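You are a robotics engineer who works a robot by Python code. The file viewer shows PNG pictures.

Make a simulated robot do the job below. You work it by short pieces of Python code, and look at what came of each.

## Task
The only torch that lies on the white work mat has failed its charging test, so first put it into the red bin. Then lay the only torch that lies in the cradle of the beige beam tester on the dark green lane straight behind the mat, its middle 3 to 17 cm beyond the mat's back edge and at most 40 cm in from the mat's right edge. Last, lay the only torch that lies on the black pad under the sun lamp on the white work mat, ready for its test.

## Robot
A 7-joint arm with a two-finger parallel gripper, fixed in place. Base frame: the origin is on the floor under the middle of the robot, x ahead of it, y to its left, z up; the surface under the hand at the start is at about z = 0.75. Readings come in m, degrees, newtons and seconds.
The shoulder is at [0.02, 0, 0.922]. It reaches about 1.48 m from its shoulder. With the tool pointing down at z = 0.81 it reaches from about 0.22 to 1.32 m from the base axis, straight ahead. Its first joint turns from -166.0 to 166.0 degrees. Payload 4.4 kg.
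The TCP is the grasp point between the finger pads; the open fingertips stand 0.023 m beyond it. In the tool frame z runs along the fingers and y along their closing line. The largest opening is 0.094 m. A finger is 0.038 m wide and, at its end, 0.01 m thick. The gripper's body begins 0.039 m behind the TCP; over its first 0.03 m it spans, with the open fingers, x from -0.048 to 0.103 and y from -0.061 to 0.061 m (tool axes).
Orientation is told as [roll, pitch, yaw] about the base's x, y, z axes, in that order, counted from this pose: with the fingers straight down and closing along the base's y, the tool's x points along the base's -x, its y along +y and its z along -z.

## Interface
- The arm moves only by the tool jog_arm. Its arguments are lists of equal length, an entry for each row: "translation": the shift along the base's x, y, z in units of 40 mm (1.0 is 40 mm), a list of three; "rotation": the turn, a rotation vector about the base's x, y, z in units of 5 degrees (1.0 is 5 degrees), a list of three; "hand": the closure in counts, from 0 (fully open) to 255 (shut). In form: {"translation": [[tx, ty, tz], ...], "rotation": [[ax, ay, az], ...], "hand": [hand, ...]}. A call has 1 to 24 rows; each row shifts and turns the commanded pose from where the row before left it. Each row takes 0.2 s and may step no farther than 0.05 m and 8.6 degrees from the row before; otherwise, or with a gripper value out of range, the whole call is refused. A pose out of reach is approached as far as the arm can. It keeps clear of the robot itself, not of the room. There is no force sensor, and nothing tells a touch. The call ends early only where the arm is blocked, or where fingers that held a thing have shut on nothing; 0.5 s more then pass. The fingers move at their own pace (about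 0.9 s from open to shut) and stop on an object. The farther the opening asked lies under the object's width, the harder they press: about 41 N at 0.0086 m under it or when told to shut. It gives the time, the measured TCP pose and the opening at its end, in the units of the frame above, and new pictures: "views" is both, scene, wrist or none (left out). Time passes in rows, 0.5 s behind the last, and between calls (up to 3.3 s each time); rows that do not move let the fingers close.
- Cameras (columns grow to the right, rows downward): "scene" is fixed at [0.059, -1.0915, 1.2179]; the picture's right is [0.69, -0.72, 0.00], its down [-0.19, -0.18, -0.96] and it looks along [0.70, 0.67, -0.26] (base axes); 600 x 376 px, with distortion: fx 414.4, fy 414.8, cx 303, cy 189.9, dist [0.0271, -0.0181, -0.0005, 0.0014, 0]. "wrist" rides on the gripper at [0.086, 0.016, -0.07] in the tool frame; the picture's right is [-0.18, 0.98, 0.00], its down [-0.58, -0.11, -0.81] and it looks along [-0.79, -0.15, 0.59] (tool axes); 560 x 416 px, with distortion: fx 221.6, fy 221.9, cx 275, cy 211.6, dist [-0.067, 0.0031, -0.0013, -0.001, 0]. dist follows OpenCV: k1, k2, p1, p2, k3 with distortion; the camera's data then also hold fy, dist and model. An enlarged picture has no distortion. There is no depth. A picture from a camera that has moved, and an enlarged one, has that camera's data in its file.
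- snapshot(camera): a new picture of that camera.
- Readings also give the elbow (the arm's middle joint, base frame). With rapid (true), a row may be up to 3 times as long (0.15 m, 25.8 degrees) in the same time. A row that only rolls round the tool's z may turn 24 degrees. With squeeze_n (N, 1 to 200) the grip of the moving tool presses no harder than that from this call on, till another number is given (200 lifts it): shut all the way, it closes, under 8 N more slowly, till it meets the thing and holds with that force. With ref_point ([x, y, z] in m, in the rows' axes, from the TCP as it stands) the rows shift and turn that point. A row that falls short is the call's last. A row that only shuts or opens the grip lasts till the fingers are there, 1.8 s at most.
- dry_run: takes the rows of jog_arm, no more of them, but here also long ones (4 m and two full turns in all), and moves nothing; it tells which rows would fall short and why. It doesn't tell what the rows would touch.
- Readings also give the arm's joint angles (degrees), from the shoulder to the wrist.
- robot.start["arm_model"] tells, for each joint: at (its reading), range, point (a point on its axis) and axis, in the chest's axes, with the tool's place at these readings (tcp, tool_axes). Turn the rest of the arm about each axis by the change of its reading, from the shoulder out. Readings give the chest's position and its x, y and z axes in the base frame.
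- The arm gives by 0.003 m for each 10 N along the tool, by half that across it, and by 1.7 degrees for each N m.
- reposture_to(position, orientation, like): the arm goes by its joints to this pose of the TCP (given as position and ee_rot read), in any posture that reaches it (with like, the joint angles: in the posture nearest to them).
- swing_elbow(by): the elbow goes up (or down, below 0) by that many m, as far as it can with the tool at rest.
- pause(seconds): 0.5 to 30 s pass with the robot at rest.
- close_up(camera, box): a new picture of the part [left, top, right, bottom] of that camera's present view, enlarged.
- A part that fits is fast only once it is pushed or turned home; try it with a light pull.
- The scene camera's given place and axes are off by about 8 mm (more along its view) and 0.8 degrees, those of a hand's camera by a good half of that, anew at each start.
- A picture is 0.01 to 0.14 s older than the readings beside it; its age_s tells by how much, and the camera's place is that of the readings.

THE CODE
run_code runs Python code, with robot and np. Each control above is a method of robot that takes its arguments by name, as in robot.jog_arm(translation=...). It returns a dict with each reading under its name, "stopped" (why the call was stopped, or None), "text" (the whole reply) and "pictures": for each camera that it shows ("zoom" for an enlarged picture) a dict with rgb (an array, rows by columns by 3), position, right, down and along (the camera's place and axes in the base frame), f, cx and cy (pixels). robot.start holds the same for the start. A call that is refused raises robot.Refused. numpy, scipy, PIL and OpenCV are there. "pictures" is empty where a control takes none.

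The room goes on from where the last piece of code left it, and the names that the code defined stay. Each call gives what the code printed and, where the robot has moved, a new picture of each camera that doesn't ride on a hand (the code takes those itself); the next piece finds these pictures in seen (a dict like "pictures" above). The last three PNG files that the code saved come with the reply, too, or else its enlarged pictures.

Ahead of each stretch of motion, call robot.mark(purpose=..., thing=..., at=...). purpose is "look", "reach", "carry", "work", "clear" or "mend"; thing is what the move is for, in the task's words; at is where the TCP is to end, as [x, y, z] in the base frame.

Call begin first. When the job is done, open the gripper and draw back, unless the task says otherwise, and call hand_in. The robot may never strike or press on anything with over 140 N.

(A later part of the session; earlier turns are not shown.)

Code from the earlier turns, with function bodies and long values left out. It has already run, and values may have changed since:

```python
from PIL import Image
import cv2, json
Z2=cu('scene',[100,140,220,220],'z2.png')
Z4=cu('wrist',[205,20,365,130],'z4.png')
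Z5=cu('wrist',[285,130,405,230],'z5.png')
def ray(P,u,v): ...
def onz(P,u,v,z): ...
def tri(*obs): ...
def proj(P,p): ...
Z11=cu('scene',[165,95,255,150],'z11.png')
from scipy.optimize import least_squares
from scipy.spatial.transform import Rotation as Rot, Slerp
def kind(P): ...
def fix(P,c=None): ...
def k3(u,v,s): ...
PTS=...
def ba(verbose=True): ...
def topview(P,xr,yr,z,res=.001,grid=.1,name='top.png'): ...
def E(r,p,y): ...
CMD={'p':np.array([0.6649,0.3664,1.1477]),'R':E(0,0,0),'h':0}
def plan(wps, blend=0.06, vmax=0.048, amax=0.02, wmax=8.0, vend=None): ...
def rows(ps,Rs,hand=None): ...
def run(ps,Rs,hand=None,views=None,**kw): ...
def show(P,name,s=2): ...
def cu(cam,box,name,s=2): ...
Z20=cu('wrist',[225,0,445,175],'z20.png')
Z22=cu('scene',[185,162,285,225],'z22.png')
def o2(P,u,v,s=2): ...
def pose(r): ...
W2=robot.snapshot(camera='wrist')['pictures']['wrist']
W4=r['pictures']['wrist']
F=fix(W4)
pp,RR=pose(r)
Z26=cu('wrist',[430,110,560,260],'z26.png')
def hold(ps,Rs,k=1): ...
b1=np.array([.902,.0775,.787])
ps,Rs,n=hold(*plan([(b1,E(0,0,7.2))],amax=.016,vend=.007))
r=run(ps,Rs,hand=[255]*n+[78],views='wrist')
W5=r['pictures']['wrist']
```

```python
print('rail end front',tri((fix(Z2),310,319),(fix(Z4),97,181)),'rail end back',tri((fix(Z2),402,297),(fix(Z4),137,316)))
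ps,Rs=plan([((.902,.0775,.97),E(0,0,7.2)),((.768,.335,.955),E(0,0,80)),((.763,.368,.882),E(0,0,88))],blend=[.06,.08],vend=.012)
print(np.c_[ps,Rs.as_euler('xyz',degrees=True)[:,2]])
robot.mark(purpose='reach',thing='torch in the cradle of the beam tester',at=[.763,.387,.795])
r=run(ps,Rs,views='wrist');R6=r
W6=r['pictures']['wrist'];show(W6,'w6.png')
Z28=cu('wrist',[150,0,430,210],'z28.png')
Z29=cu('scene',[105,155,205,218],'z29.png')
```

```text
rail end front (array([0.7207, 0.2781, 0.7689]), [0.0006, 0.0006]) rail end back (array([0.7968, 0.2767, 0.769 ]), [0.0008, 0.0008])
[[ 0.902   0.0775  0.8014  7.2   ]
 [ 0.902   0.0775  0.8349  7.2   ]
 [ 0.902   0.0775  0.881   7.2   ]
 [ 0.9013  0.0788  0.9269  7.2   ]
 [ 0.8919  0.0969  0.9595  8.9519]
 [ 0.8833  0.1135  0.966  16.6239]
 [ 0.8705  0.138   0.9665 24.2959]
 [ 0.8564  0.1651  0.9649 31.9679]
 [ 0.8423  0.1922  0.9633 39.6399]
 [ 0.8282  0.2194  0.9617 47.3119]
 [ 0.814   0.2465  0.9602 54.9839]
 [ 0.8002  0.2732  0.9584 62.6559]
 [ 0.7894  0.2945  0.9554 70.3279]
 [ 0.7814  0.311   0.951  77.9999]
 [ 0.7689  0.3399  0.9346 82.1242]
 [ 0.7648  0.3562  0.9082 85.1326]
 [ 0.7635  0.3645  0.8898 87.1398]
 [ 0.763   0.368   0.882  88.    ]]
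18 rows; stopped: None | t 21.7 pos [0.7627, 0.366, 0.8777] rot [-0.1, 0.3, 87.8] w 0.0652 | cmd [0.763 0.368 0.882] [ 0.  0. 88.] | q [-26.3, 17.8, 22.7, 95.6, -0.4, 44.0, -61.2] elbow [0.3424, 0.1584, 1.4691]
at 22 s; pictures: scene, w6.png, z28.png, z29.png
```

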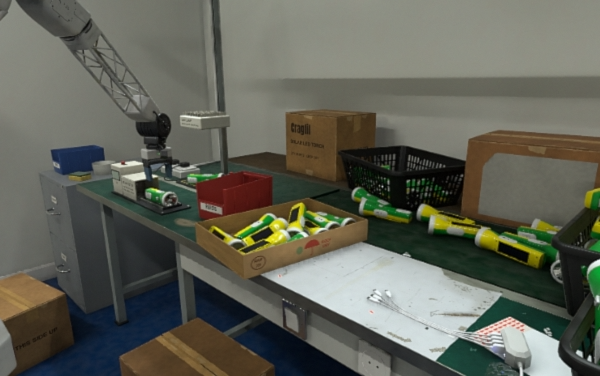

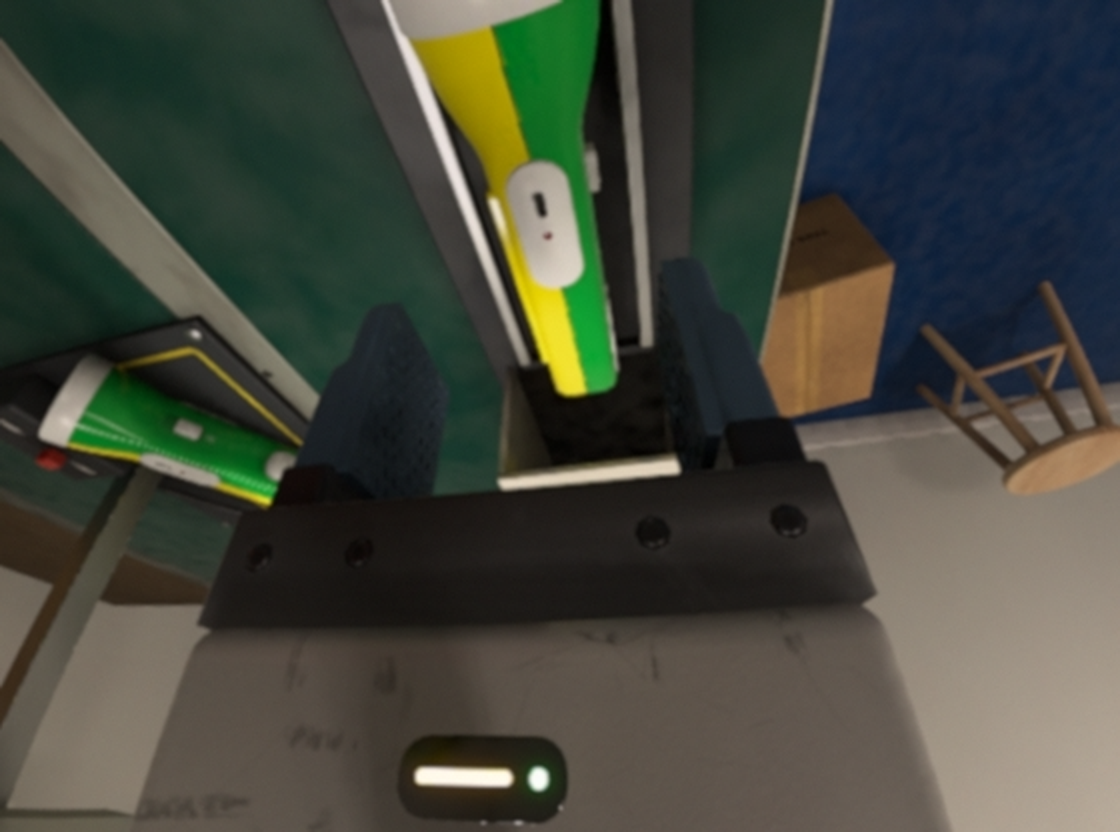

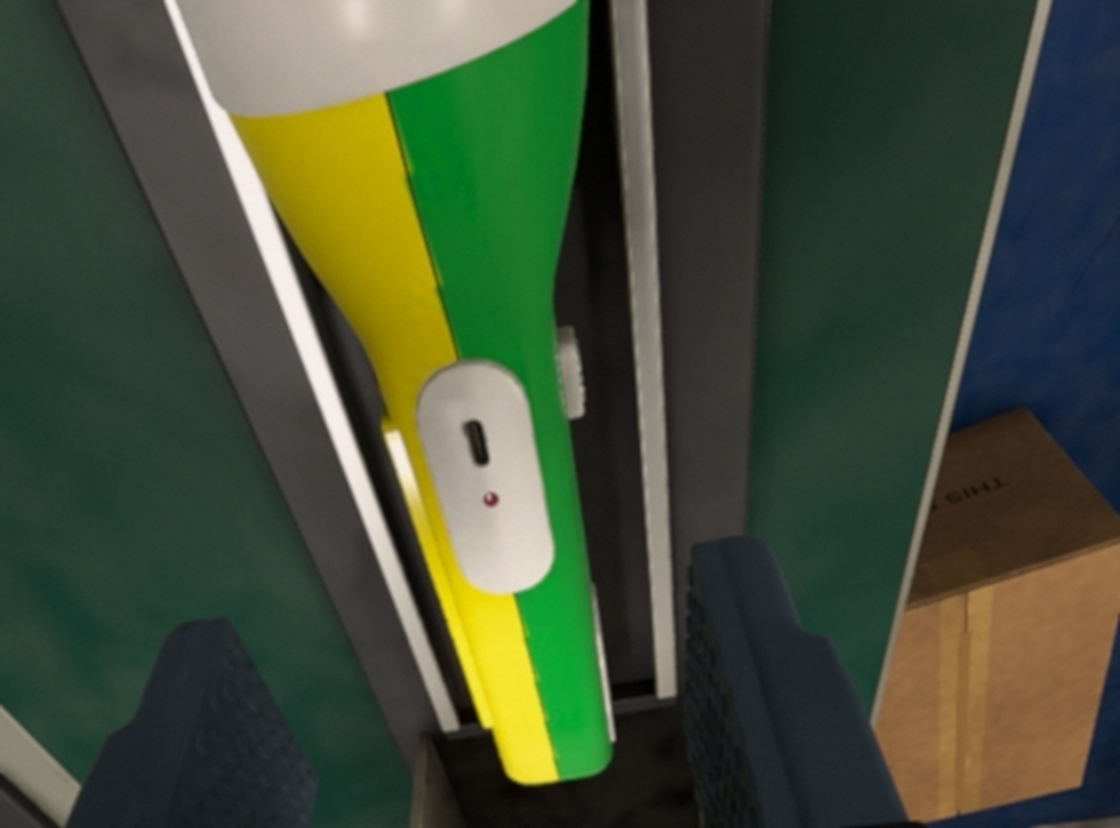

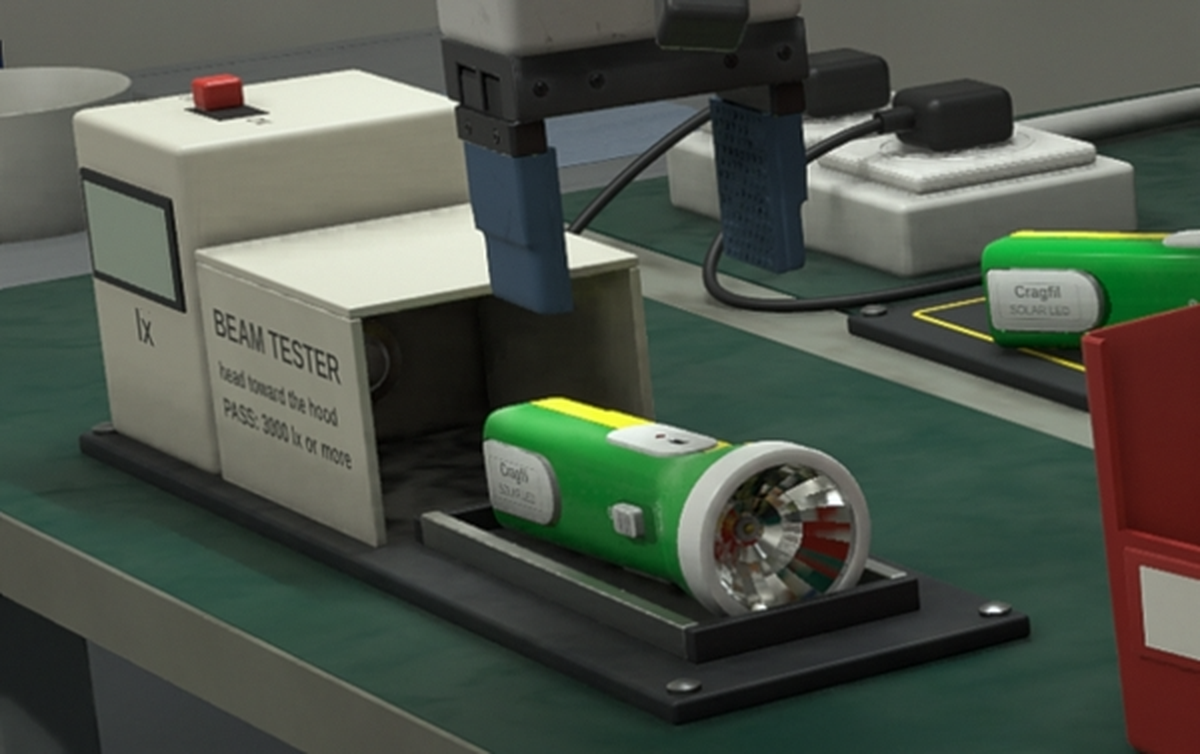

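```python
Z30=cu('wrist',[0,140,160,290],'z30.png')
PTS['t2port']=[o2(Z29,677,442),(Z4,243,260),o2(Z28,476,443)]
PTS['t2led']=[o2(Z29,657,436),(Z4,264,255.5),o2(Z28,491,499)]
PTS['padscrewR']=[(Z5,124,130),o2(Z26,693,153),o2(W6,194,335)]
PTS['t3port']=[o2(Z22,295,153),(Z5,223,234),o2(Z26,845,445)]
PTS['t3led']=[o2(Z22,267,153),(Z5,240,225.5),o2(Z26,906,429)]
PTS['t3sw']=[(Z5,208,193),o2(Z26,815,338)]
PTS['t3O']=[(Z5,229,185),o2(Z26,886,324)]
X=ba()
F=fix(Z28)
print('seam head',onz(F,*k3(387,93,2),.816),'seam mid',onz(F,*k3(516,596,2),.803),'seam tail',onz(F,*k3(557,780,2),.798))
print('switch',onz(F,*k3(574,326,2),.785),onz(F,*k3(584,415,2),.788))
print('label',onz(F,*k3(594,585,2),.782),onz(F,*k3(615,740,2),.788))
print('panel',onz(F,*k3(385,432,2),.798),onz(F,*k3(482,725,2),.794))
print('green side',onz(F,*k3(571,430,2),.795),onz(F,*k3(590,580,2),.794))
print('rails',[onz(F,*k3(u,v,2),.769) for u,v in [(640,400),(662,400),(324,400),(305,400)]])
```

```text
cost 16.91254128472118 s [ 0.1202 -0.7675  0.3852] [-0.0064 -0.0014 -0.0011] w [0.1342 0.3789 0.1071] [0.0007 0.0025 0.0003]
screwF [0.7067 0.2596 0.7586] [[0.1, -0.0], [0.0, -0.0]]
screwB [0.8116 0.2594 0.7584] [[0.4, -0.3], [0.1, -0.4]]
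hoodTF [0.7093 0.4714 0.8369] [[-2.5, 0.8], [-0.2, 0.9]]
hoodTB [0.8088 0.4715 0.8384] [[-0.2, 0.1], [-0.0, 0.1]]
hoodBF [0.7102 0.4727 0.757 ] [[-1.0, 0.3], [-0.1, 0.5]]
binTFR [ 0.7977 -0.0086  0.873 ] [[0.0, 0.7], [-2.1, 0.5], [2.2, -0.2]]
binTFL [0.7784 0.1374 0.8732] [[-0.4, 0.4], [-0.1, 0.6]]
binTBL [1.0078 0.1675 0.8733] [[0.7, 0.1], [-1.0, -0.0], [0.7, -0.6]]
padsw [1.1501 0.45   0.7992] [[0.1, -0.2], [0.0, -0.3]]
padscrewL [0.9835 0.6378 0.7601] [[-0.0, 0.0], [-0.0, 0.0]]
binTBR [1.025  0.0208 0.8743] [[0.4, -0.4], [-0.1, -0.9]]
labelTR [0.7921 0.0116 0.8087] [[-0.3, 0.3], [-0.8, 0.1], [0.9, 0.2]]
t1sw [ 0.93   -0.7503  0.7925] [[0.0, -0.0], [-0.0, -0.0]]
t1O [ 0.9302 -0.7357  0.7887] [[0.3, -0.1], [-0.2, -0.3]]
dot [ 0.8905 -0.7172  0.7484] [[-0.3, 0.0], [0.2, 0.2]]
dot2 [ 0.8915 -0.753   0.7483] [[-0.0, 0.0], [0.0, 0.0]]
scr [ 0.8254 -0.7111  0.7484] [[-0.9, -0.0], [0.7, 0.7]]
blot [ 0.8642 -0.8044  0.7492] [[0.2, -0.1], [-0.3, -0.4]]
t2port [0.7592 0.3548 0.8057] [[-0.8, -0.8], [0.9, -0.2], [-0.6, -0.8]]
t2led [0.7589 0.3662 0.8057] [[-0.0, -0.9], [0.8, -0.5], [-0.3, -0.7]]
padscrewR [0.9841 0.4045 0.7574] [[0.3, 0.5], [-0.0, -0.4], [-0.3, -0.2]]
t3port [1.044  0.4629 0.8055] [[1.0, -0.1], [-0.0, -0.6], [0.3, -0.0]]
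t3led [1.0393 0.4742 0.8046] [[1.1, -0.1], [0.1, -0.0], [0.3, -0.4]]
t3sw [1.0267 0.456  0.7825] [[-0.1, -0.6], [0.0, 0.3]]
t3O [1.0226 0.4699 0.7823] [[0.0, 0.1], [-0.0, -0.1]]
[[2.6, 0.1], [2.3, 2.6], [-5.5, 0.4], [-4.6, 3.9], [3.3, 0.6], [-1.0, 0.1], [-0.7, 0.8], [-0.8, 0.6], [2.7, -1.4], [1.5, -1.8]]
seam head [0.7582 0.3042 0.816 ] seam mid [0.7588 0.392  0.803 ] seam tail [0.7603 0.4629 0.798 ]
switch [0.7384 0.3477 0.785 ] [0.7387 0.3631 0.788 ]
label [0.7415 0.4084 0.782 ] [0.7417 0.4602 0.788 ]
panel [0.7768 0.3529 0.798 ] [0.7779 0.4391 0.794 ]
green side [0.7416 0.362  0.795 ] [0.7422 0.398  0.794 ]
rails [array([0.7258, 0.3718, 0.769 ]), array([0.721 , 0.3729, 0.769 ]), array([0.7946, 0.3563, 0.769 ]), array([0.7988, 0.3554, 0.769 ])]
at 22 s; pictures: z30.png
```

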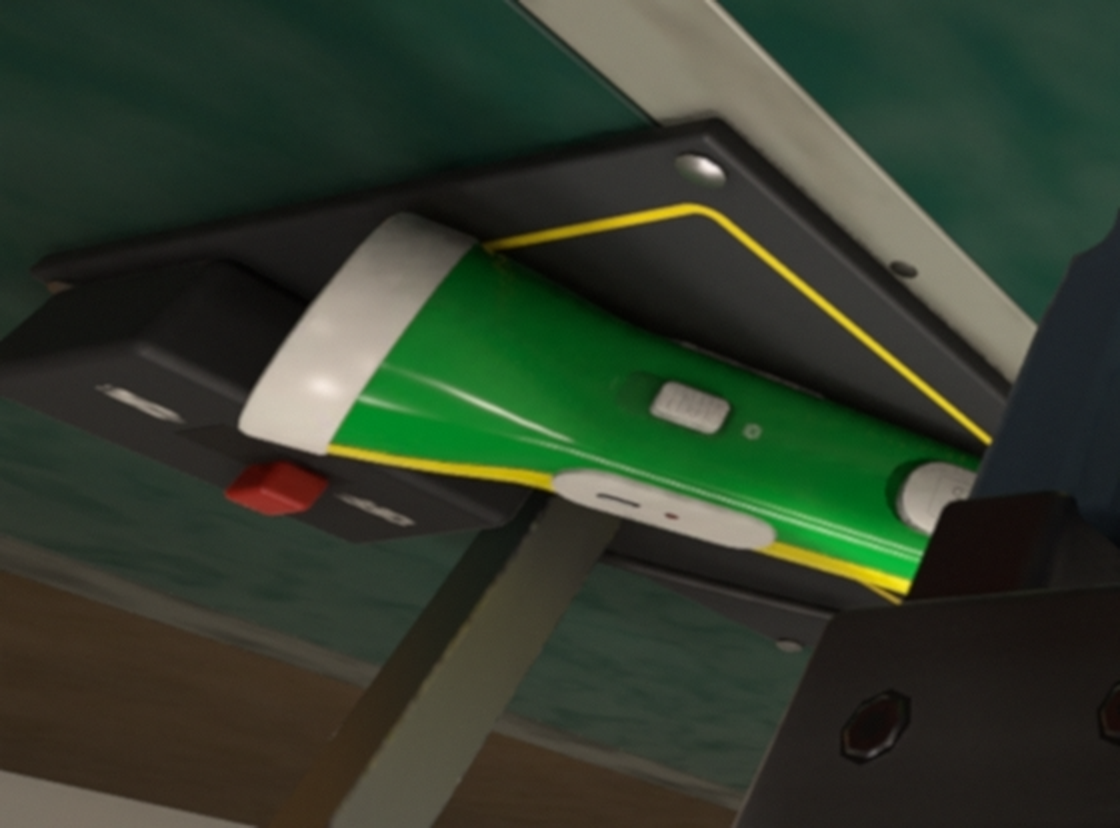

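```python
g2=np.array([.7595,.389,.796])
robot.mark(purpose='reach',thing='torch in the cradle of the beam tester',at=g2.tolist())
ps,Rs=plan([((.7595,.389,.845),E(0,0,89.3)),(g2,E(0,0,89.3))],blend=.02,amax=.015,vend=.006)
r=run(ps,Rs,views='wrist')
W7=r['pictures']['wrist'];show(W7,'w7.png')
Z=cu('scene',[105,155,205,218],'z.png')
```

```text
6 rows; stopped: None | t 23.3 pos [0.7614, 0.3894, 0.7953] rot [0.2, -0.2, 89.1] w 0.0652 | cmd [0.7595 0.389  0.796 ] [ 0.   0.  89.3] | q [-27.7, 22.2, 25.2, 94.0, 0.4, 38.8, -61.7] elbow [0.3812, 0.1898, 1.4287]
at 23 s; pictures: scene, w7.png, z.png
```

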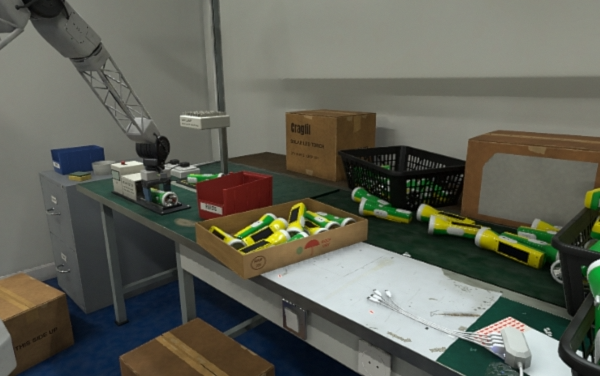

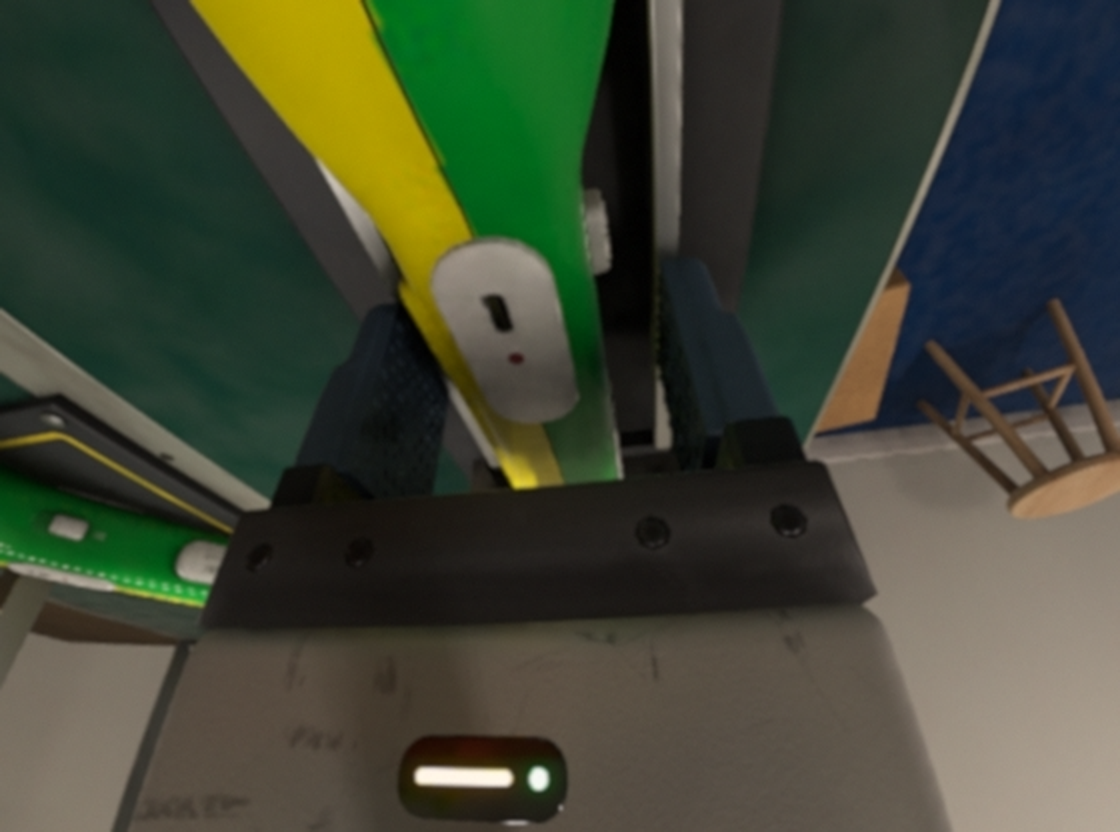

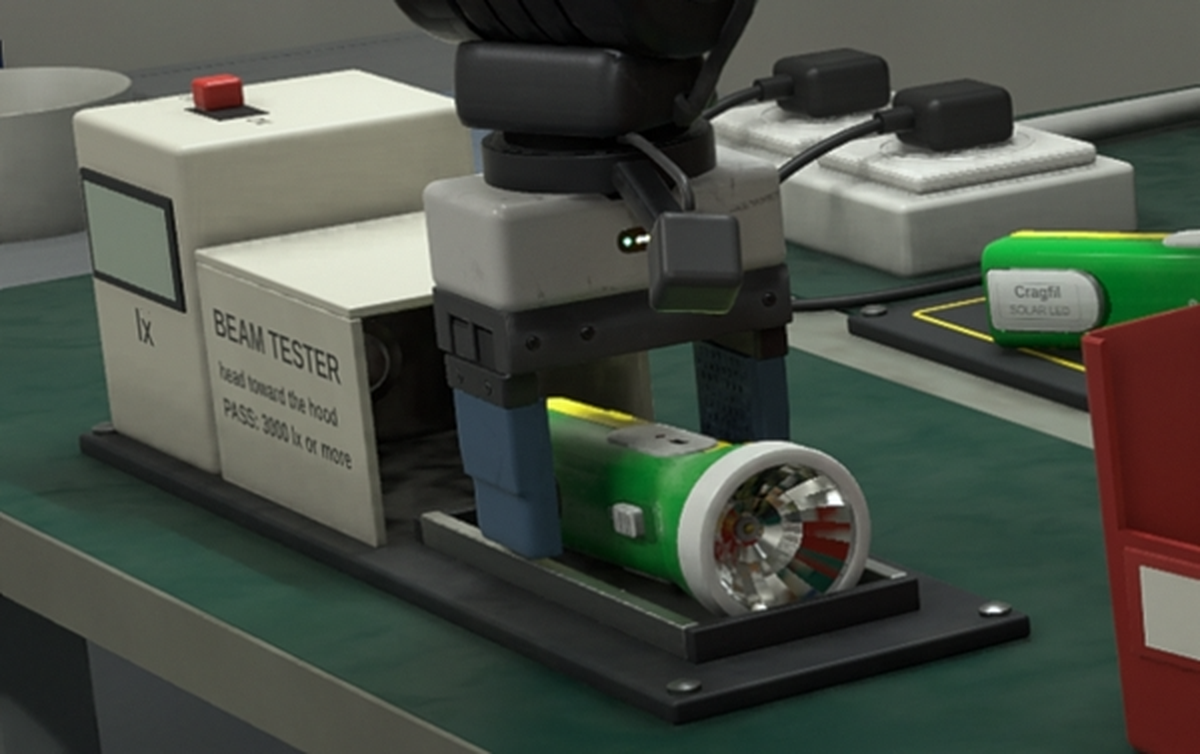

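```python
F=fix(W7);sw=onz(F,*k3(606,272,2),.788);print(sw, onz(F,*k3(516,358,2),.8057))
assert sw[1]<.3894-.019-.004
r=run(CMD['p'][None],Rot.concatenate([CMD['R']]),hand=[255],views='wrist')
W8=r['pictures']['wrist'];show(W8,'w8.png');R8=r
topview(seen['scene'],(.6,1.4),(-1.0,-.25),.75)
```

```text
[0.741  0.3623 0.788 ] [0.7601 0.3653 0.8057]
1 rows; stopped: None | t 24.9 pos [0.7614, 0.3895, 0.7953] rot [0.2, -0.2, 89.1] w 0.0336 | cmd [0.7595 0.389  0.796 ] [ 0.   0.  89.3] | q [-27.7, 22.2, 25.2, 94.0, 0.3, 38.8, -61.7] elbow [0.3829, 0.1903, 1.428]
at 25 s; pictures: scene, w8.png, top.png
```

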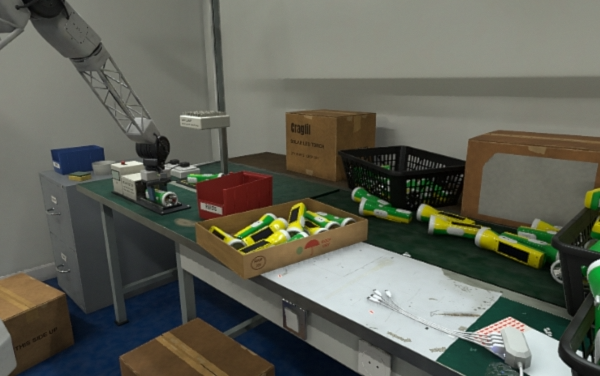

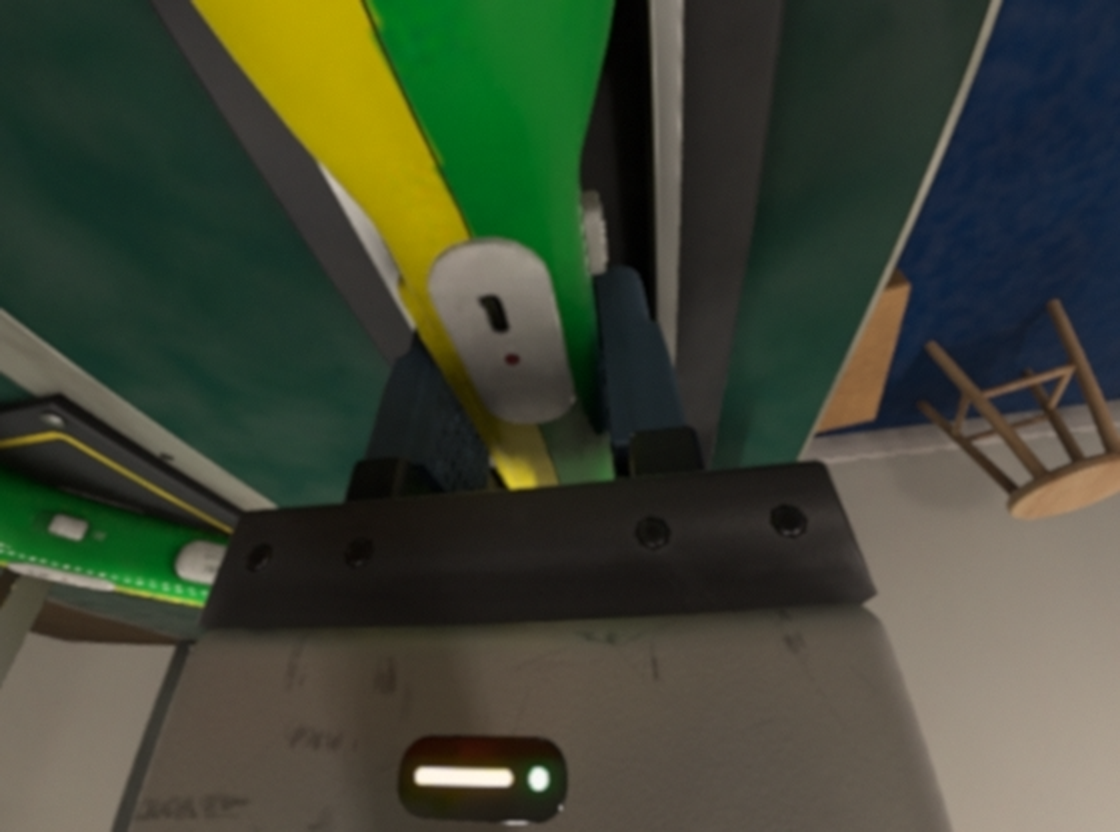

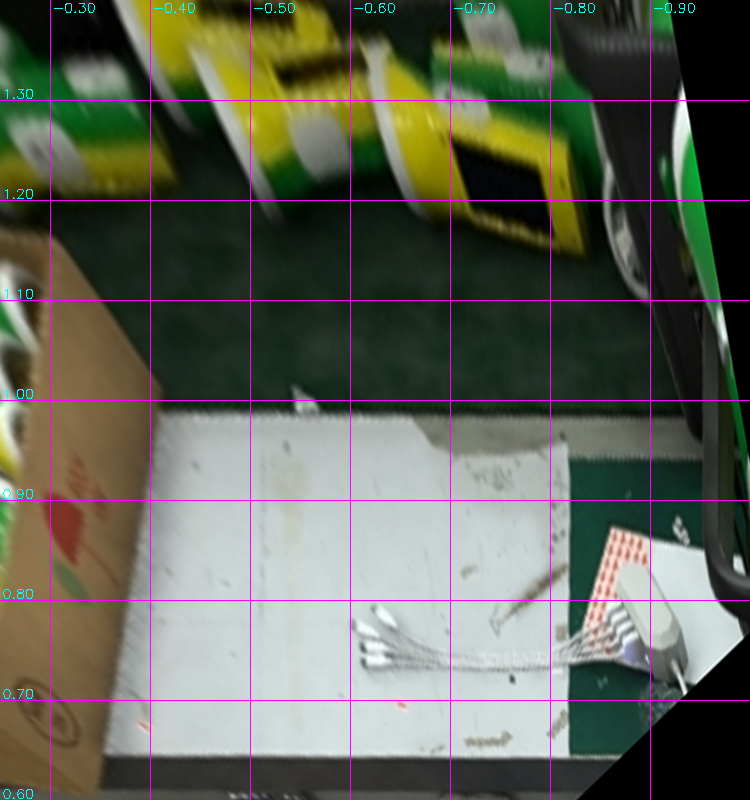

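```python
b2=np.array([1.08,-.587,.789])
ps,Rs=plan([((.7595,.383,.965),E(0,0,89.3)),((1.01,-.37,.96),E(0,0,89.3)),((1.066,-.545,.915),E(0,0,89.3))],blend=[.09,.1],vmax=.0497,amax=.022)
print(len(ps));print(ps)
assert len(ps)<=24
print(robot.dry_run(**rows(ps,Rs))['text'])
robot.mark(purpose='carry',thing='torch from the beam tester, to the dark green lane',at=b2.tolist())
r=run(ps,Rs,views='wrist');R9=r
W9=r['pictures']['wrist'];show(W9,'w9.png')
Z31=cu('scene',[370,160,530,270],'z31.png')
```

```text
25
[[ 0.7595  0.3884  0.812 ]
 [ 0.7595  0.3871  0.8493]
 [ 0.7598  0.3844  0.8974]
 [ 0.7656  0.3655  0.9406]
 [ 0.7787  0.3253  0.962 ]
 [ 0.7939  0.2796  0.9643]
 [ 0.8091  0.2339  0.964 ]
 [ 0.8243  0.1882  0.9637]
 [ 0.8395  0.1424  0.9634]
 [ 0.8548  0.0967  0.9631]
 [ 0.87    0.0509  0.9628]
 [ 0.8852  0.0052  0.9625]
 [ 0.9004 -0.0406  0.9622]
 [ 0.9156 -0.0863  0.9619]
 [ 0.9308 -0.1321  0.9616]
 [ 0.9461 -0.1778  0.9613]
 [ 0.9613 -0.2236  0.961 ]
 [ 0.9765 -0.2693  0.9607]
 [ 0.9917 -0.315   0.9594]
 [ 1.0067 -0.3607  0.9554]
 [ 1.0214 -0.4061  0.9487]
 [ 1.0359 -0.451   0.9391]
 [ 1.0502 -0.4956  0.9277]
 [ 1.0613 -0.5302  0.9188]
 [ 1.066  -0.545   0.915 ]]
Traceback (most recent call last):
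  File "code23", line 5, in <module>
    assert len(ps)<=24
           ^^^^^^^^^^^
AssertionError
at 25 s; pictures: none, as the robot has not moved
```

```python
ps,Rs=plan([((.7595,.378,.965),E(0,0,89.3)),((1.01,-.37,.96),E(0,0,89.3)),((1.062,-.527,.92),E(0,0,89.3))],blend=[.09,.1],vmax=.0497,amax=.022)
assert len(ps)<=24
print(robot.dry_run(**rows(ps,Rs))['text'])
robot.mark(purpose='carry',thing='torch from the beam tester, to the dark green lane',at=b2.tolist())
r=run(ps,Rs,views='wrist');R9=r
W9=r['pictures']['wrist'];show(W9,'w9.png')
Z31=cu('scene',[370,160,530,270],'z31.png')
```

```text
every row is in reach
24 rows; stopped: None | t 30.6 pos [1.0673, -0.5268, 0.9213] rot [-0.1, -0.1, 89.1] w 0.0336 | cmd [ 1.062 -0.527  0.92 ] [ 0.   0.  89.3] | q [26.7, 50.1, 7.8, 53.2, 0.1, 68.8, -116.0] elbow [0.5305, -0.258, 1.2742]
at 31 s; pictures: scene, w9.png, z31.png
```

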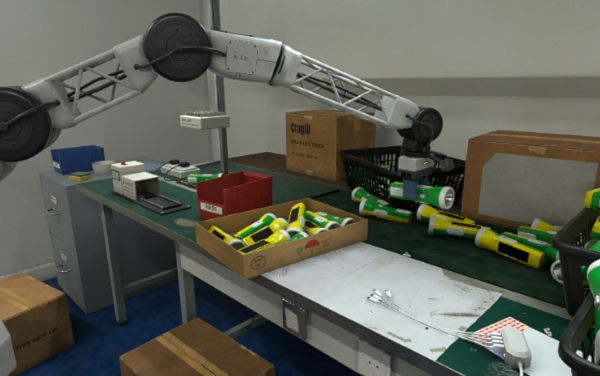

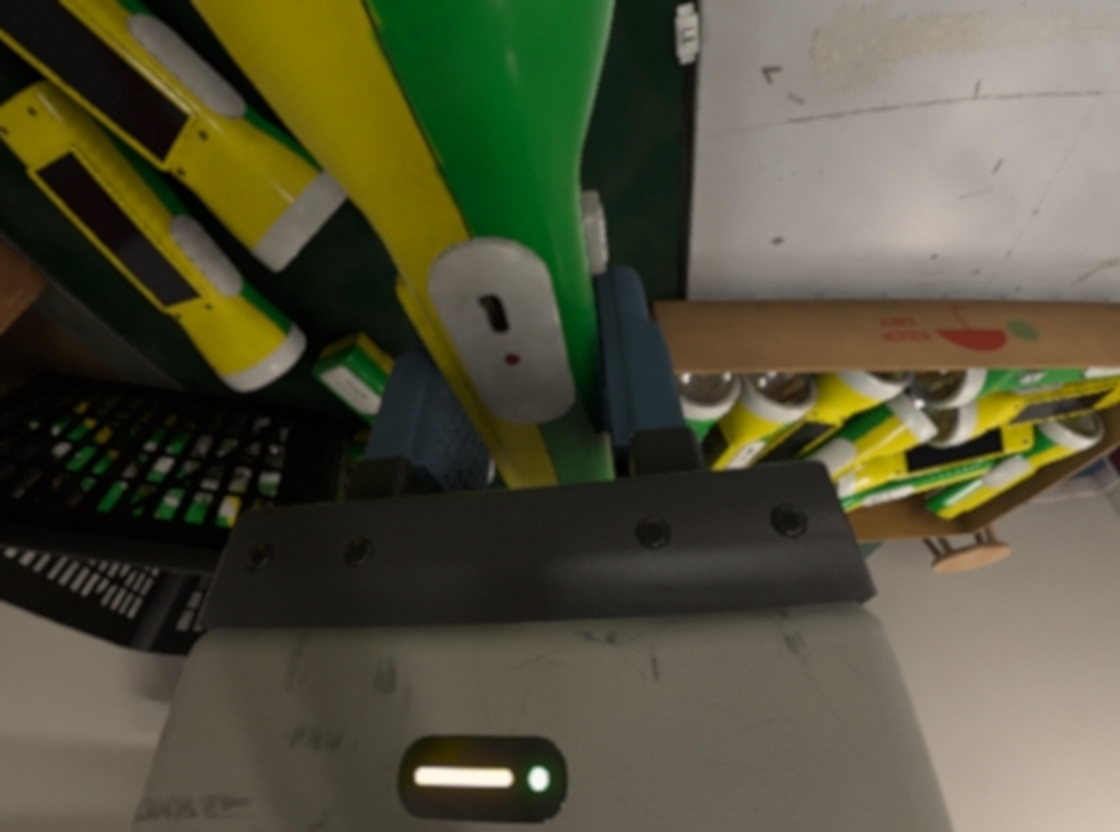

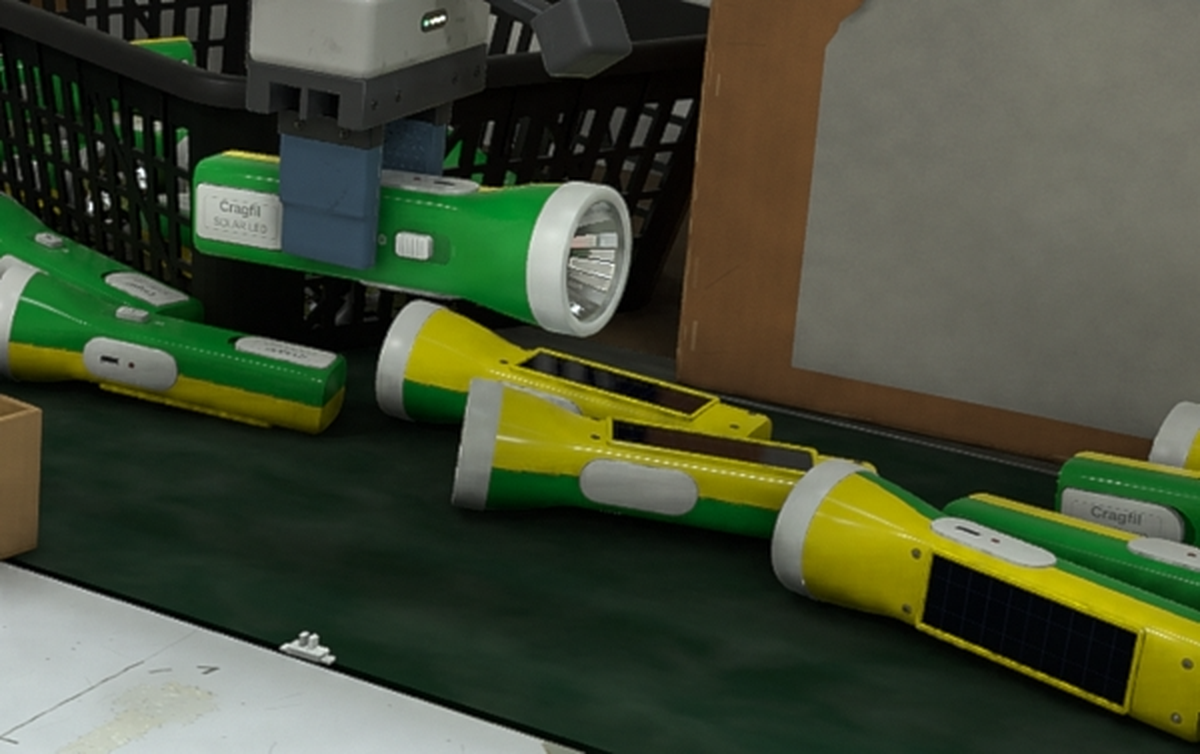

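```python
def T(*obs): return tri(*[(fix(P),u,v) for P,u,v in obs])
print('mark on mat',T(o2(Z31,212,668),o2(W9,766,70)))
print('small part',T(o2(Z31,310,637),o2(W9,690,35)))
print('screw torchA',T(o2(Z31,595,437),o2(W9,203,135)))
print('screw side torch lower',T(o2(Z31,1176,718),o2(W2,946,323)),'upper',T(o2(Z31,1187,663),o2(W2,966,350)))
print('mat edge',onz(fix(W9),*k3(700,5,2),.75),onz(fix(W9),*k3(689,295,2),.75))
print('head A',onz(fix(W9),*k3(322,172,2),.779))
```

```text
mark on mat (array([ 0.9598, -0.534 ,  0.7467]), [0.0007, 0.0007])
small part (array([ 0.997 , -0.555 ,  0.7542]), [0.0008, 0.0008])
screw torchA (array([ 1.2079, -0.5708,  0.786 ]), [0.0, 0.0])
screw side torch lower (array([ 1.142 , -0.8298,  0.7589]), [0.0014, 0.0014]) upper (array([ 1.1425, -0.8303,  0.7805]), [0.001, 0.001])
mat edge [ 0.9917 -0.5634  0.75  ] [ 0.9913 -0.4104  0.75  ]
head A [ 1.1693 -0.5412  0.779 ]
at 31 s; pictures: none, as the robot has not moved
```

```python
b2=np.array([1.074,-.580,.788])
robot.mark(purpose='carry',thing='torch from the beam tester, to the dark green lane',at=b2.tolist())
ps,Rs,n=hold(*plan([((1.074,-.580,.86),E(0,0,89.3)),(b2,E(0,0,89.3))],blend=.04,amax=.018,vend=.006))
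r=run(ps,Rs,hand=[255]*n+[70],views='wrist')
W10=r['pictures']['wrist'];show(W10,'w10.png')
Z32=cu('scene',[370,180,530,290],'z32.png')
```

```text
9 rows; stopped: None | t 33.3 pos [1.0752, -0.5795, 0.7865] rot [-0.1, -0.1, 89.1] w 0.0687 | cmd [ 1.074 -0.58   0.788] [ 0.   0.  89.3] | q [28.8, 58.4, 8.9, 47.9, 0.1, 64.8, -118.0] elbow [0.5624, -0.2994, 1.1828]
at 33 s; pictures: scene, w10.png, z32.png
```

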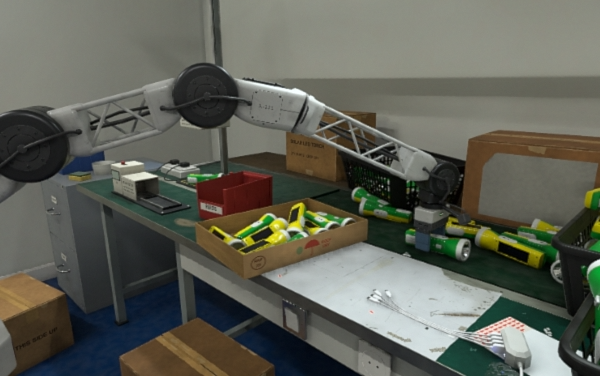

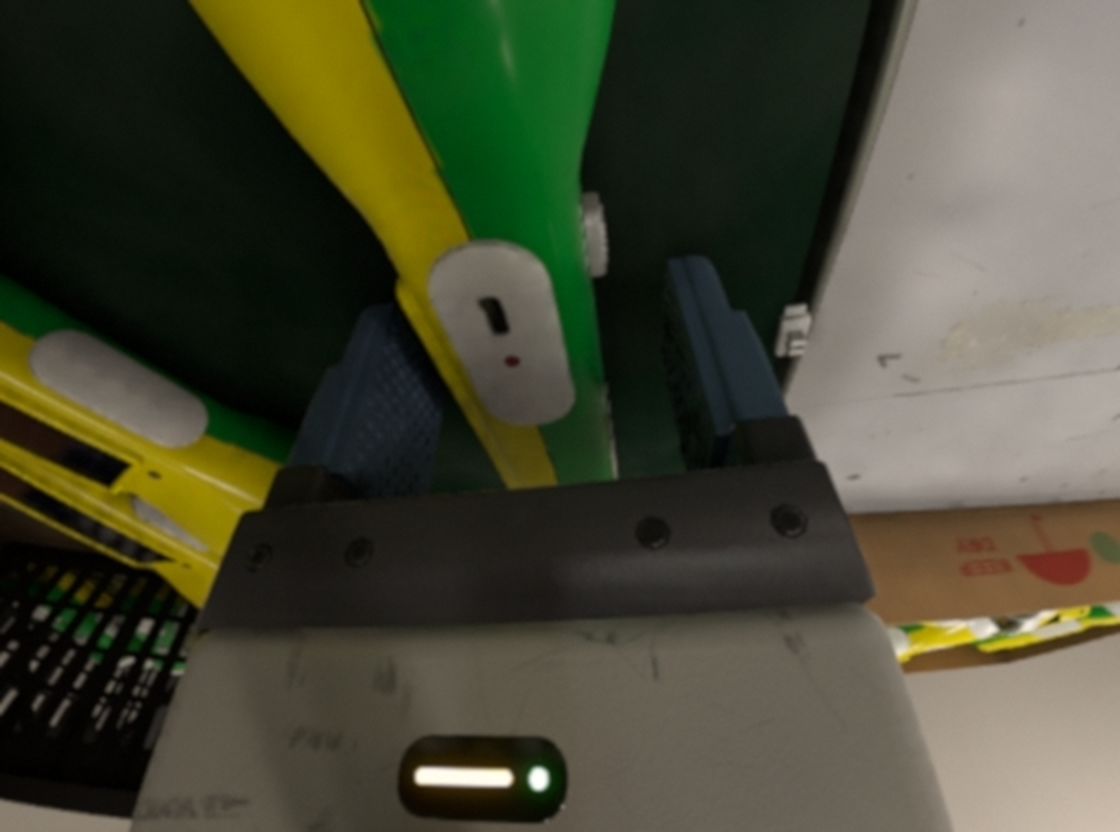

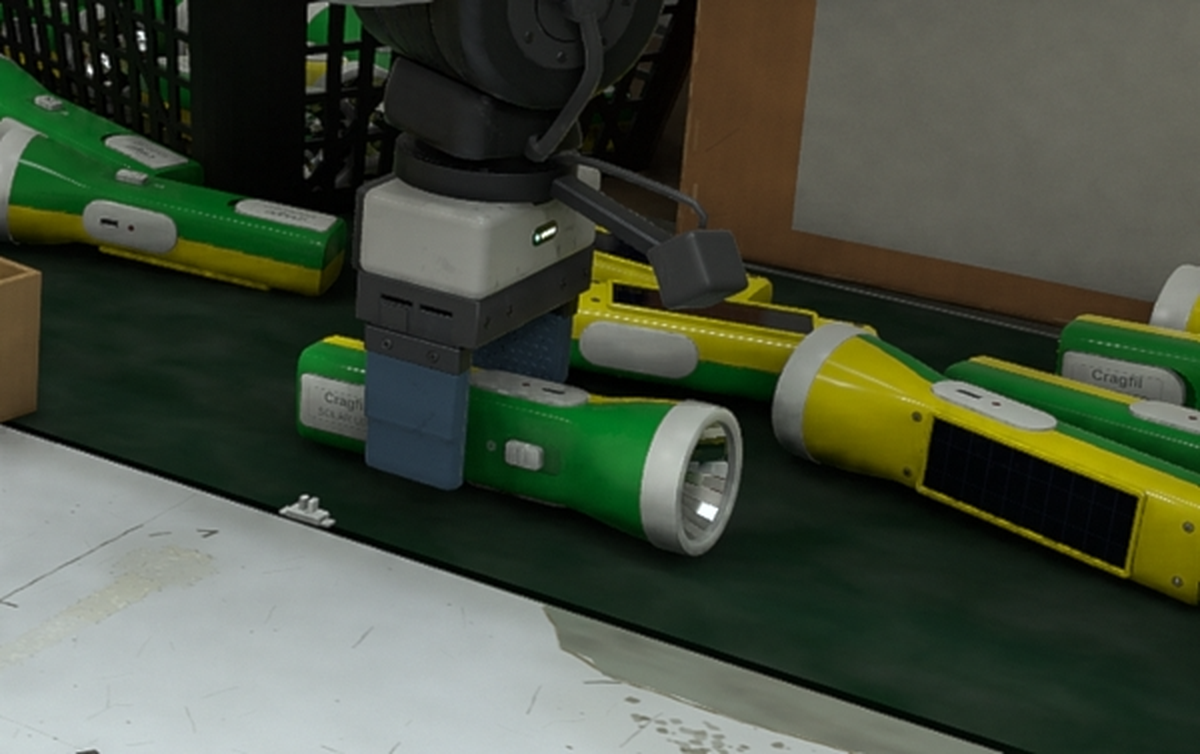

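```python
AM=robot.start['arm_model'];CH=np.array([0,0,.9225])
def fk(q):
    Ts=[];M=np.eye(4)
    for i in range(7):
        a=np.array(AM['axis'][i]);a/=np.linalg.norm(a);p=np.array(AM['point'][i])+CH
        R=Rot.from_rotvec(a*np.radians(q[i]-AM['at'][i])).as_matrix();A=np.eye(4);A[:3,:3]=R;A[:3,3]=p-R@p
        M=M@A;Ts.append(M.copy())
    pts=[(Ts[i]@np.r_[np.array(AM['point'][i])+CH,1])[:3] for i in range(7)]
    ax=[Ts[i][:3,:3]@AM['axis'][i] for i in range(7)]
    return pts,ax,(M@np.r_[np.array(AM['tcp'])+CH,1])[:3],Rot.from_matrix(M[:3,:3])
q=r['joint angles'];pts,ax,t,Rt=fk(q);print(t,pts[5])
Z33=cu('scene',[350,125,490,235],'z33.png')
F=fix(Z33);im=np.array(Image.fromarray(Z33['rgb']).resize((1800,1131),Image.LANCZOS))
def dl(a,b,c=(255,0,0)):
    A=(proj(F,[a,b])+.5)*3-.5;cv2.line(im,tuple(A[0].astype(int)),tuple(A[1].astype(int)),c,1)
up=np.cross(ax[4],ax[5]);print(up)
for h in (-.05,0,.05): dl(pts[5]+up*h+ax[4]*.05,pts[5]+up*h-ax[4]*.3)
for l in np.arange(-.3,.051,.05): dl(pts[5]+up*.05+ax[4]*l,pts[5]-up*.05+ax[4]*l)
for s in(-.05,.05):
    th=np.linspace(0,2*np.pi,40);C=pts[5]+ax[5]*s+.045*(np.outer(np.cos(th),up)+np.outer(np.sin(th),ax[4]))
    for i in range(39): dl(C[i],C[i+1],(0,255,255))
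Image.fromarray(im).save('z33.png')
for n,(u,v) in dict(fl_bot=(103,215),fr_bot=(243,236),br_bot=(432,216),fin=(234,131),postL=(356,226),postM=(376,226),postR=(410,222)).items():
    o,d=ray(fix(Z11),u,v); print(n,[o+d*(y-o[1])/d[1] for y in (.435,.506,.536,.607)])
print('lamp back corner',T((Z11,432,216),o2(W4,1112,720)),T((Z11,432,216),o2(W6,8,808)))
print('t3 seam head',T(o2(Z30,328,443),o2(Z26,622,527),(Z5,162,276)))
print('t3 label tip',T(o2(Z30,900,500),o2(Z26,1085,240),(Z5,285,155),o2(Z22,144,214)))
print('t3 seam tail',onz(fix(Z22),*k3(60,152,2),.798))
```

```text
[ 1.0752 -0.5798  0.7865] [ 1.075  -0.58    0.9635]
[ 0.3723 -0.2065  0.9049]
fl_bot [array([0.9073, 0.435 , 1.0322]), array([0.9471, 0.506 , 1.0235]), array([0.9639, 0.536 , 1.0198]), array([1.0037, 0.607 , 1.011 ])]
fr_bot [array([1.0026, 0.435 , 1.0106]), array([1.0469, 0.506 , 1.0009]), array([1.0655, 0.536 , 0.9967]), array([1.1098, 0.607 , 0.987 ])]
br_bot [array([1.1472, 0.435 , 1.0101]), array([1.1982, 0.506 , 1.0004]), array([1.2198, 0.536 , 0.9963]), array([1.2707, 0.607 , 0.9865])]
fin [array([1.0017, 0.435 , 1.0757]), array([1.0459, 0.506 , 1.069 ]), array([1.0646, 0.536 , 1.0662]), array([1.1088, 0.607 , 1.0594])]
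postL [array([1.087 , 0.435 , 1.0091]), array([1.1352, 0.506 , 0.9993]), array([1.1556, 0.536 , 0.9951]), array([1.2037, 0.607 , 0.9853])]
postM [array([1.1025, 0.435 , 1.0077]), array([1.1514, 0.506 , 0.9978]), array([1.172 , 0.536 , 0.9936]), array([1.2209, 0.607 , 0.9837])]
postR [array([1.1294, 0.435 , 1.0078]), array([1.1795, 0.506 , 0.9979]), array([1.2007, 0.536 , 0.9938]), array([1.2509, 0.607 , 0.9839])]
lamp back corner (array([1.1458, 0.4343, 1.011 ]), [0.001, 0.001]) (array([1.2344, 0.5717, 1.0076]), [0.0178, 0.0178])
t3 seam head (array([1.0685, 0.4198, 0.814 ]), [0.0009, 0.0016, 0.0018])
t3 label tip (array([1.0036, 0.5052, 0.7813]), [0.0052, 0.0062, 0.0004, 0.0014])
t3 seam tail [1.0026 0.5603 0.798 ]
at 33 s; pictures: z33.png
```

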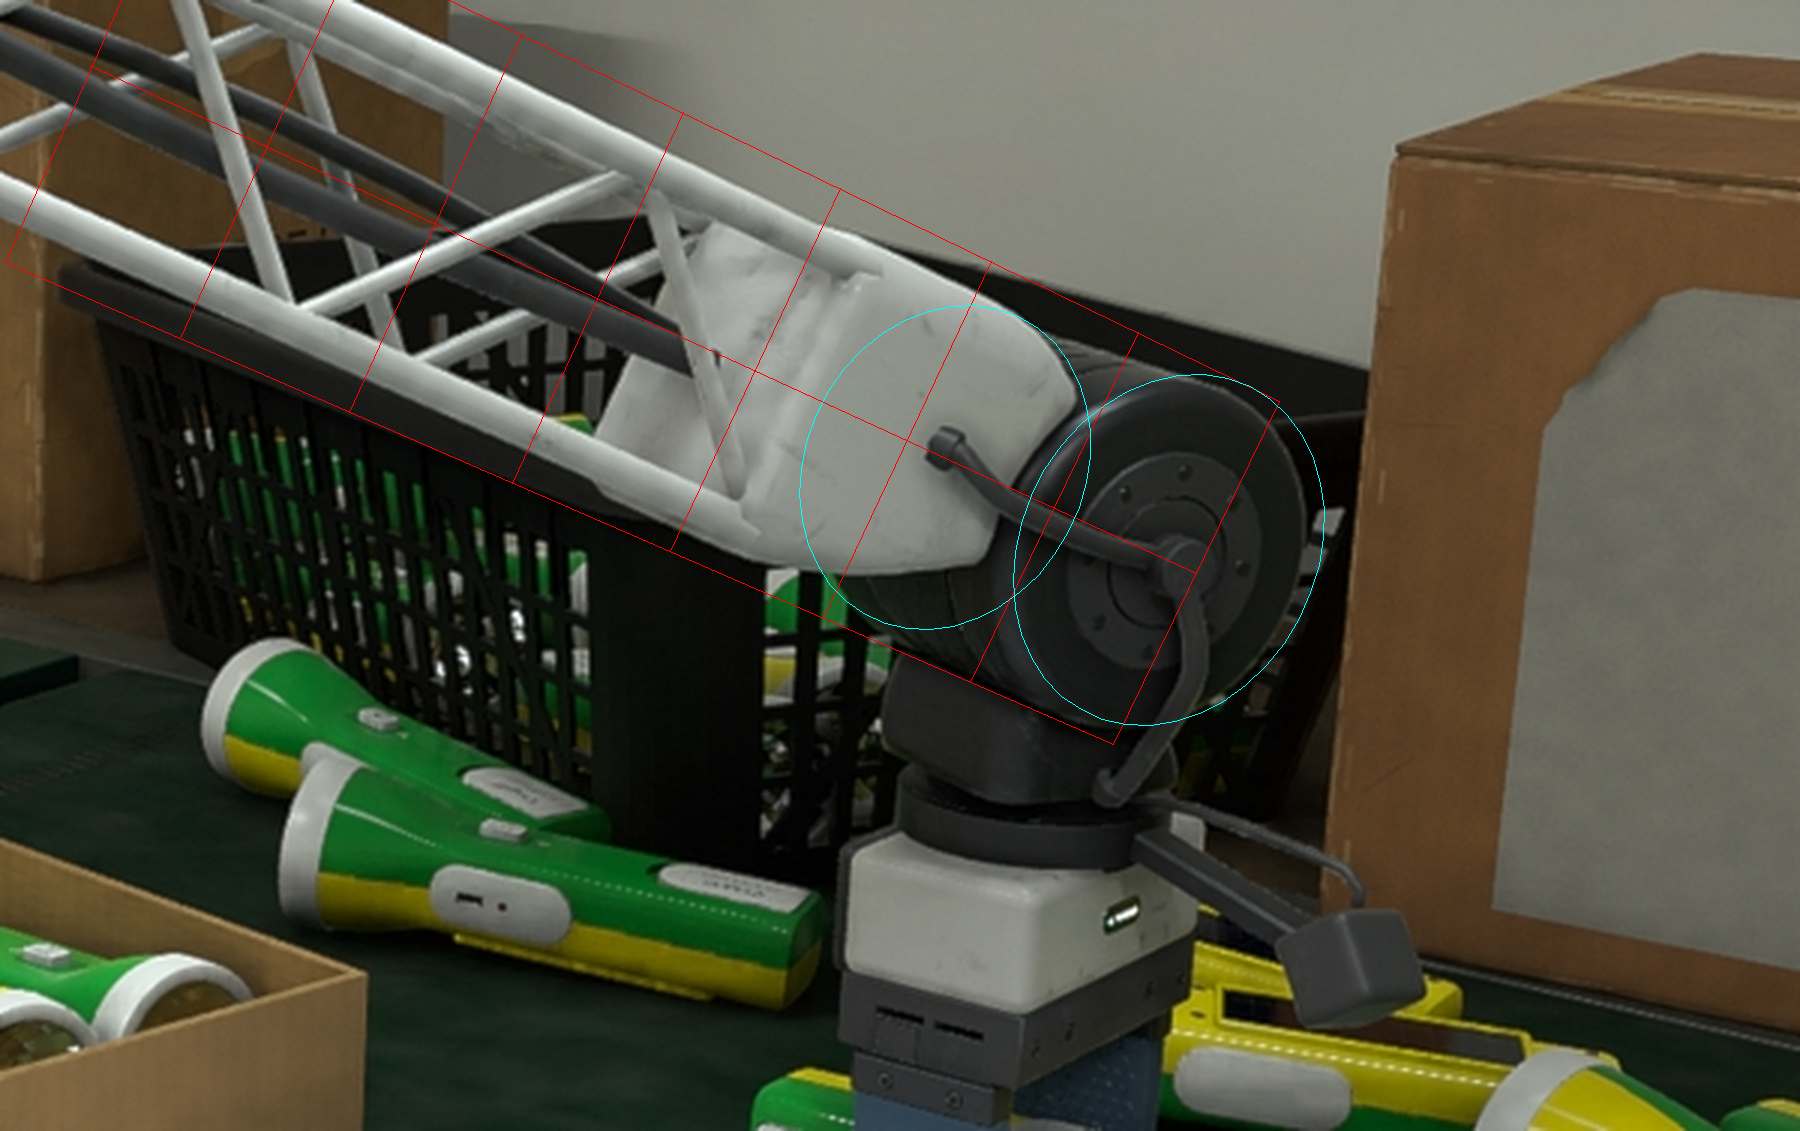

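```python
def ik(p,R,q0=(-25,50,12,58,0,60,-85)):
    q0=np.array(q0,float)
    def f(q):
        pts,ax,t,Rt=fk(q)
        return np.r_[(t-p)*1000,(Rt*R.inv()).as_rotvec()*300,(q[2]-(q[3]*.3-4))*.3]
    return least_squares(f,q0).x
def cloud(q):
    pts,ax,t,Rt=fk(q);up=np.cross(ax[4],ax[5]);C=[]
    for s in np.linspace(-.055,.055,7):
        for th in np.linspace(0,2*np.pi,36): C.append(pts[5]+ax[5]*s+.046*(np.cos(th)*up+np.sin(th)*ax[4]))
    for l in np.linspace(-.3,0,31):
        for s in np.linspace(-.045,.045,5): C.append(pts[5]+ax[4]*l+ax[5]*s+up*.046)
    return np.array(C)
def dbox(C,lo,hi):
    d=np.maximum(np.array(lo)-C,C-np.array(hi));return (np.linalg.norm(np.maximum(d,0),axis=1)+np.minimum(d.max(1),0)).min()
LAMP=([.998,.43,1.006],[1.16,.612,1.08])
yaw3=np.degrees(np.arctan2(.5603-.4198,1.0026-1.0675));print(yaw3)
a3=np.array([np.cos(np.radians(yaw3)),np.sin(np.radians(yaw3)),0]);n3=np.array([a3[1],-a3[0],0])
c3=np.array([1.0400,.4745,.782])+a3*.024;print(c3,n3)
def G(roll,pitch): return Rot.from_rotvec(-a3*np.radians(roll))*Rot.from_rotvec(-n3*np.radians(pitch))*E(0,0,yaw3)
for roll in (0,10,15,20,25,30,35):
    out=[]
    for pitch in (-10,0,15,25):
        R=G(roll,pitch);p=c3+R.apply([0,0,.008])
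        out.append([round(dbox(cloud(ik(p+[0,0,dz],R)),*LAMP),3) for dz in (0,.02)])
    print(roll,np.array(out).tolist(),R.apply([0,0,1]))
```

```text
114.79324023232081
[1.0299 0.4963 0.782 ] [0.9078 0.4193 0.    ]
0 [[-0.026, -0.036], [-0.026, -0.036], [-0.024, -0.034], [-0.012, -0.026]] [-0.1772  0.3837  0.9063]
10 [[-0.014, -0.024], [-0.013, -0.023], [-0.012, -0.025], [-0.004, -0.017]] [-0.3201  0.3177  0.8925]
15 [[-0.006, -0.018], [-0.008, -0.017], [-0.007, -0.018], [0.002, -0.009]] [-0.3902  0.2853  0.8754]
20 [[0.0, -0.011], [0.001, -0.009], [0.001, -0.01], [0.015, 0.002]] [-0.4586  0.2537  0.8517]
25 [[0.009, -0.003], [0.01, -0.0], [0.012, 0.0], [0.029, 0.016]] [-0.5249  0.223   0.8214]
30 [[0.018, 0.005], [0.024, 0.009], [0.028, 0.015], [0.046, 0.032]] [-0.5886  0.1936  0.7849]
35 [[0.025, 0.012], [0.037, 0.022], [0.047, 0.034], [0.066, 0.051]] [-0.6491  0.1657  0.7424]
at 33 s; pictures: none, as the robot has not moved
```

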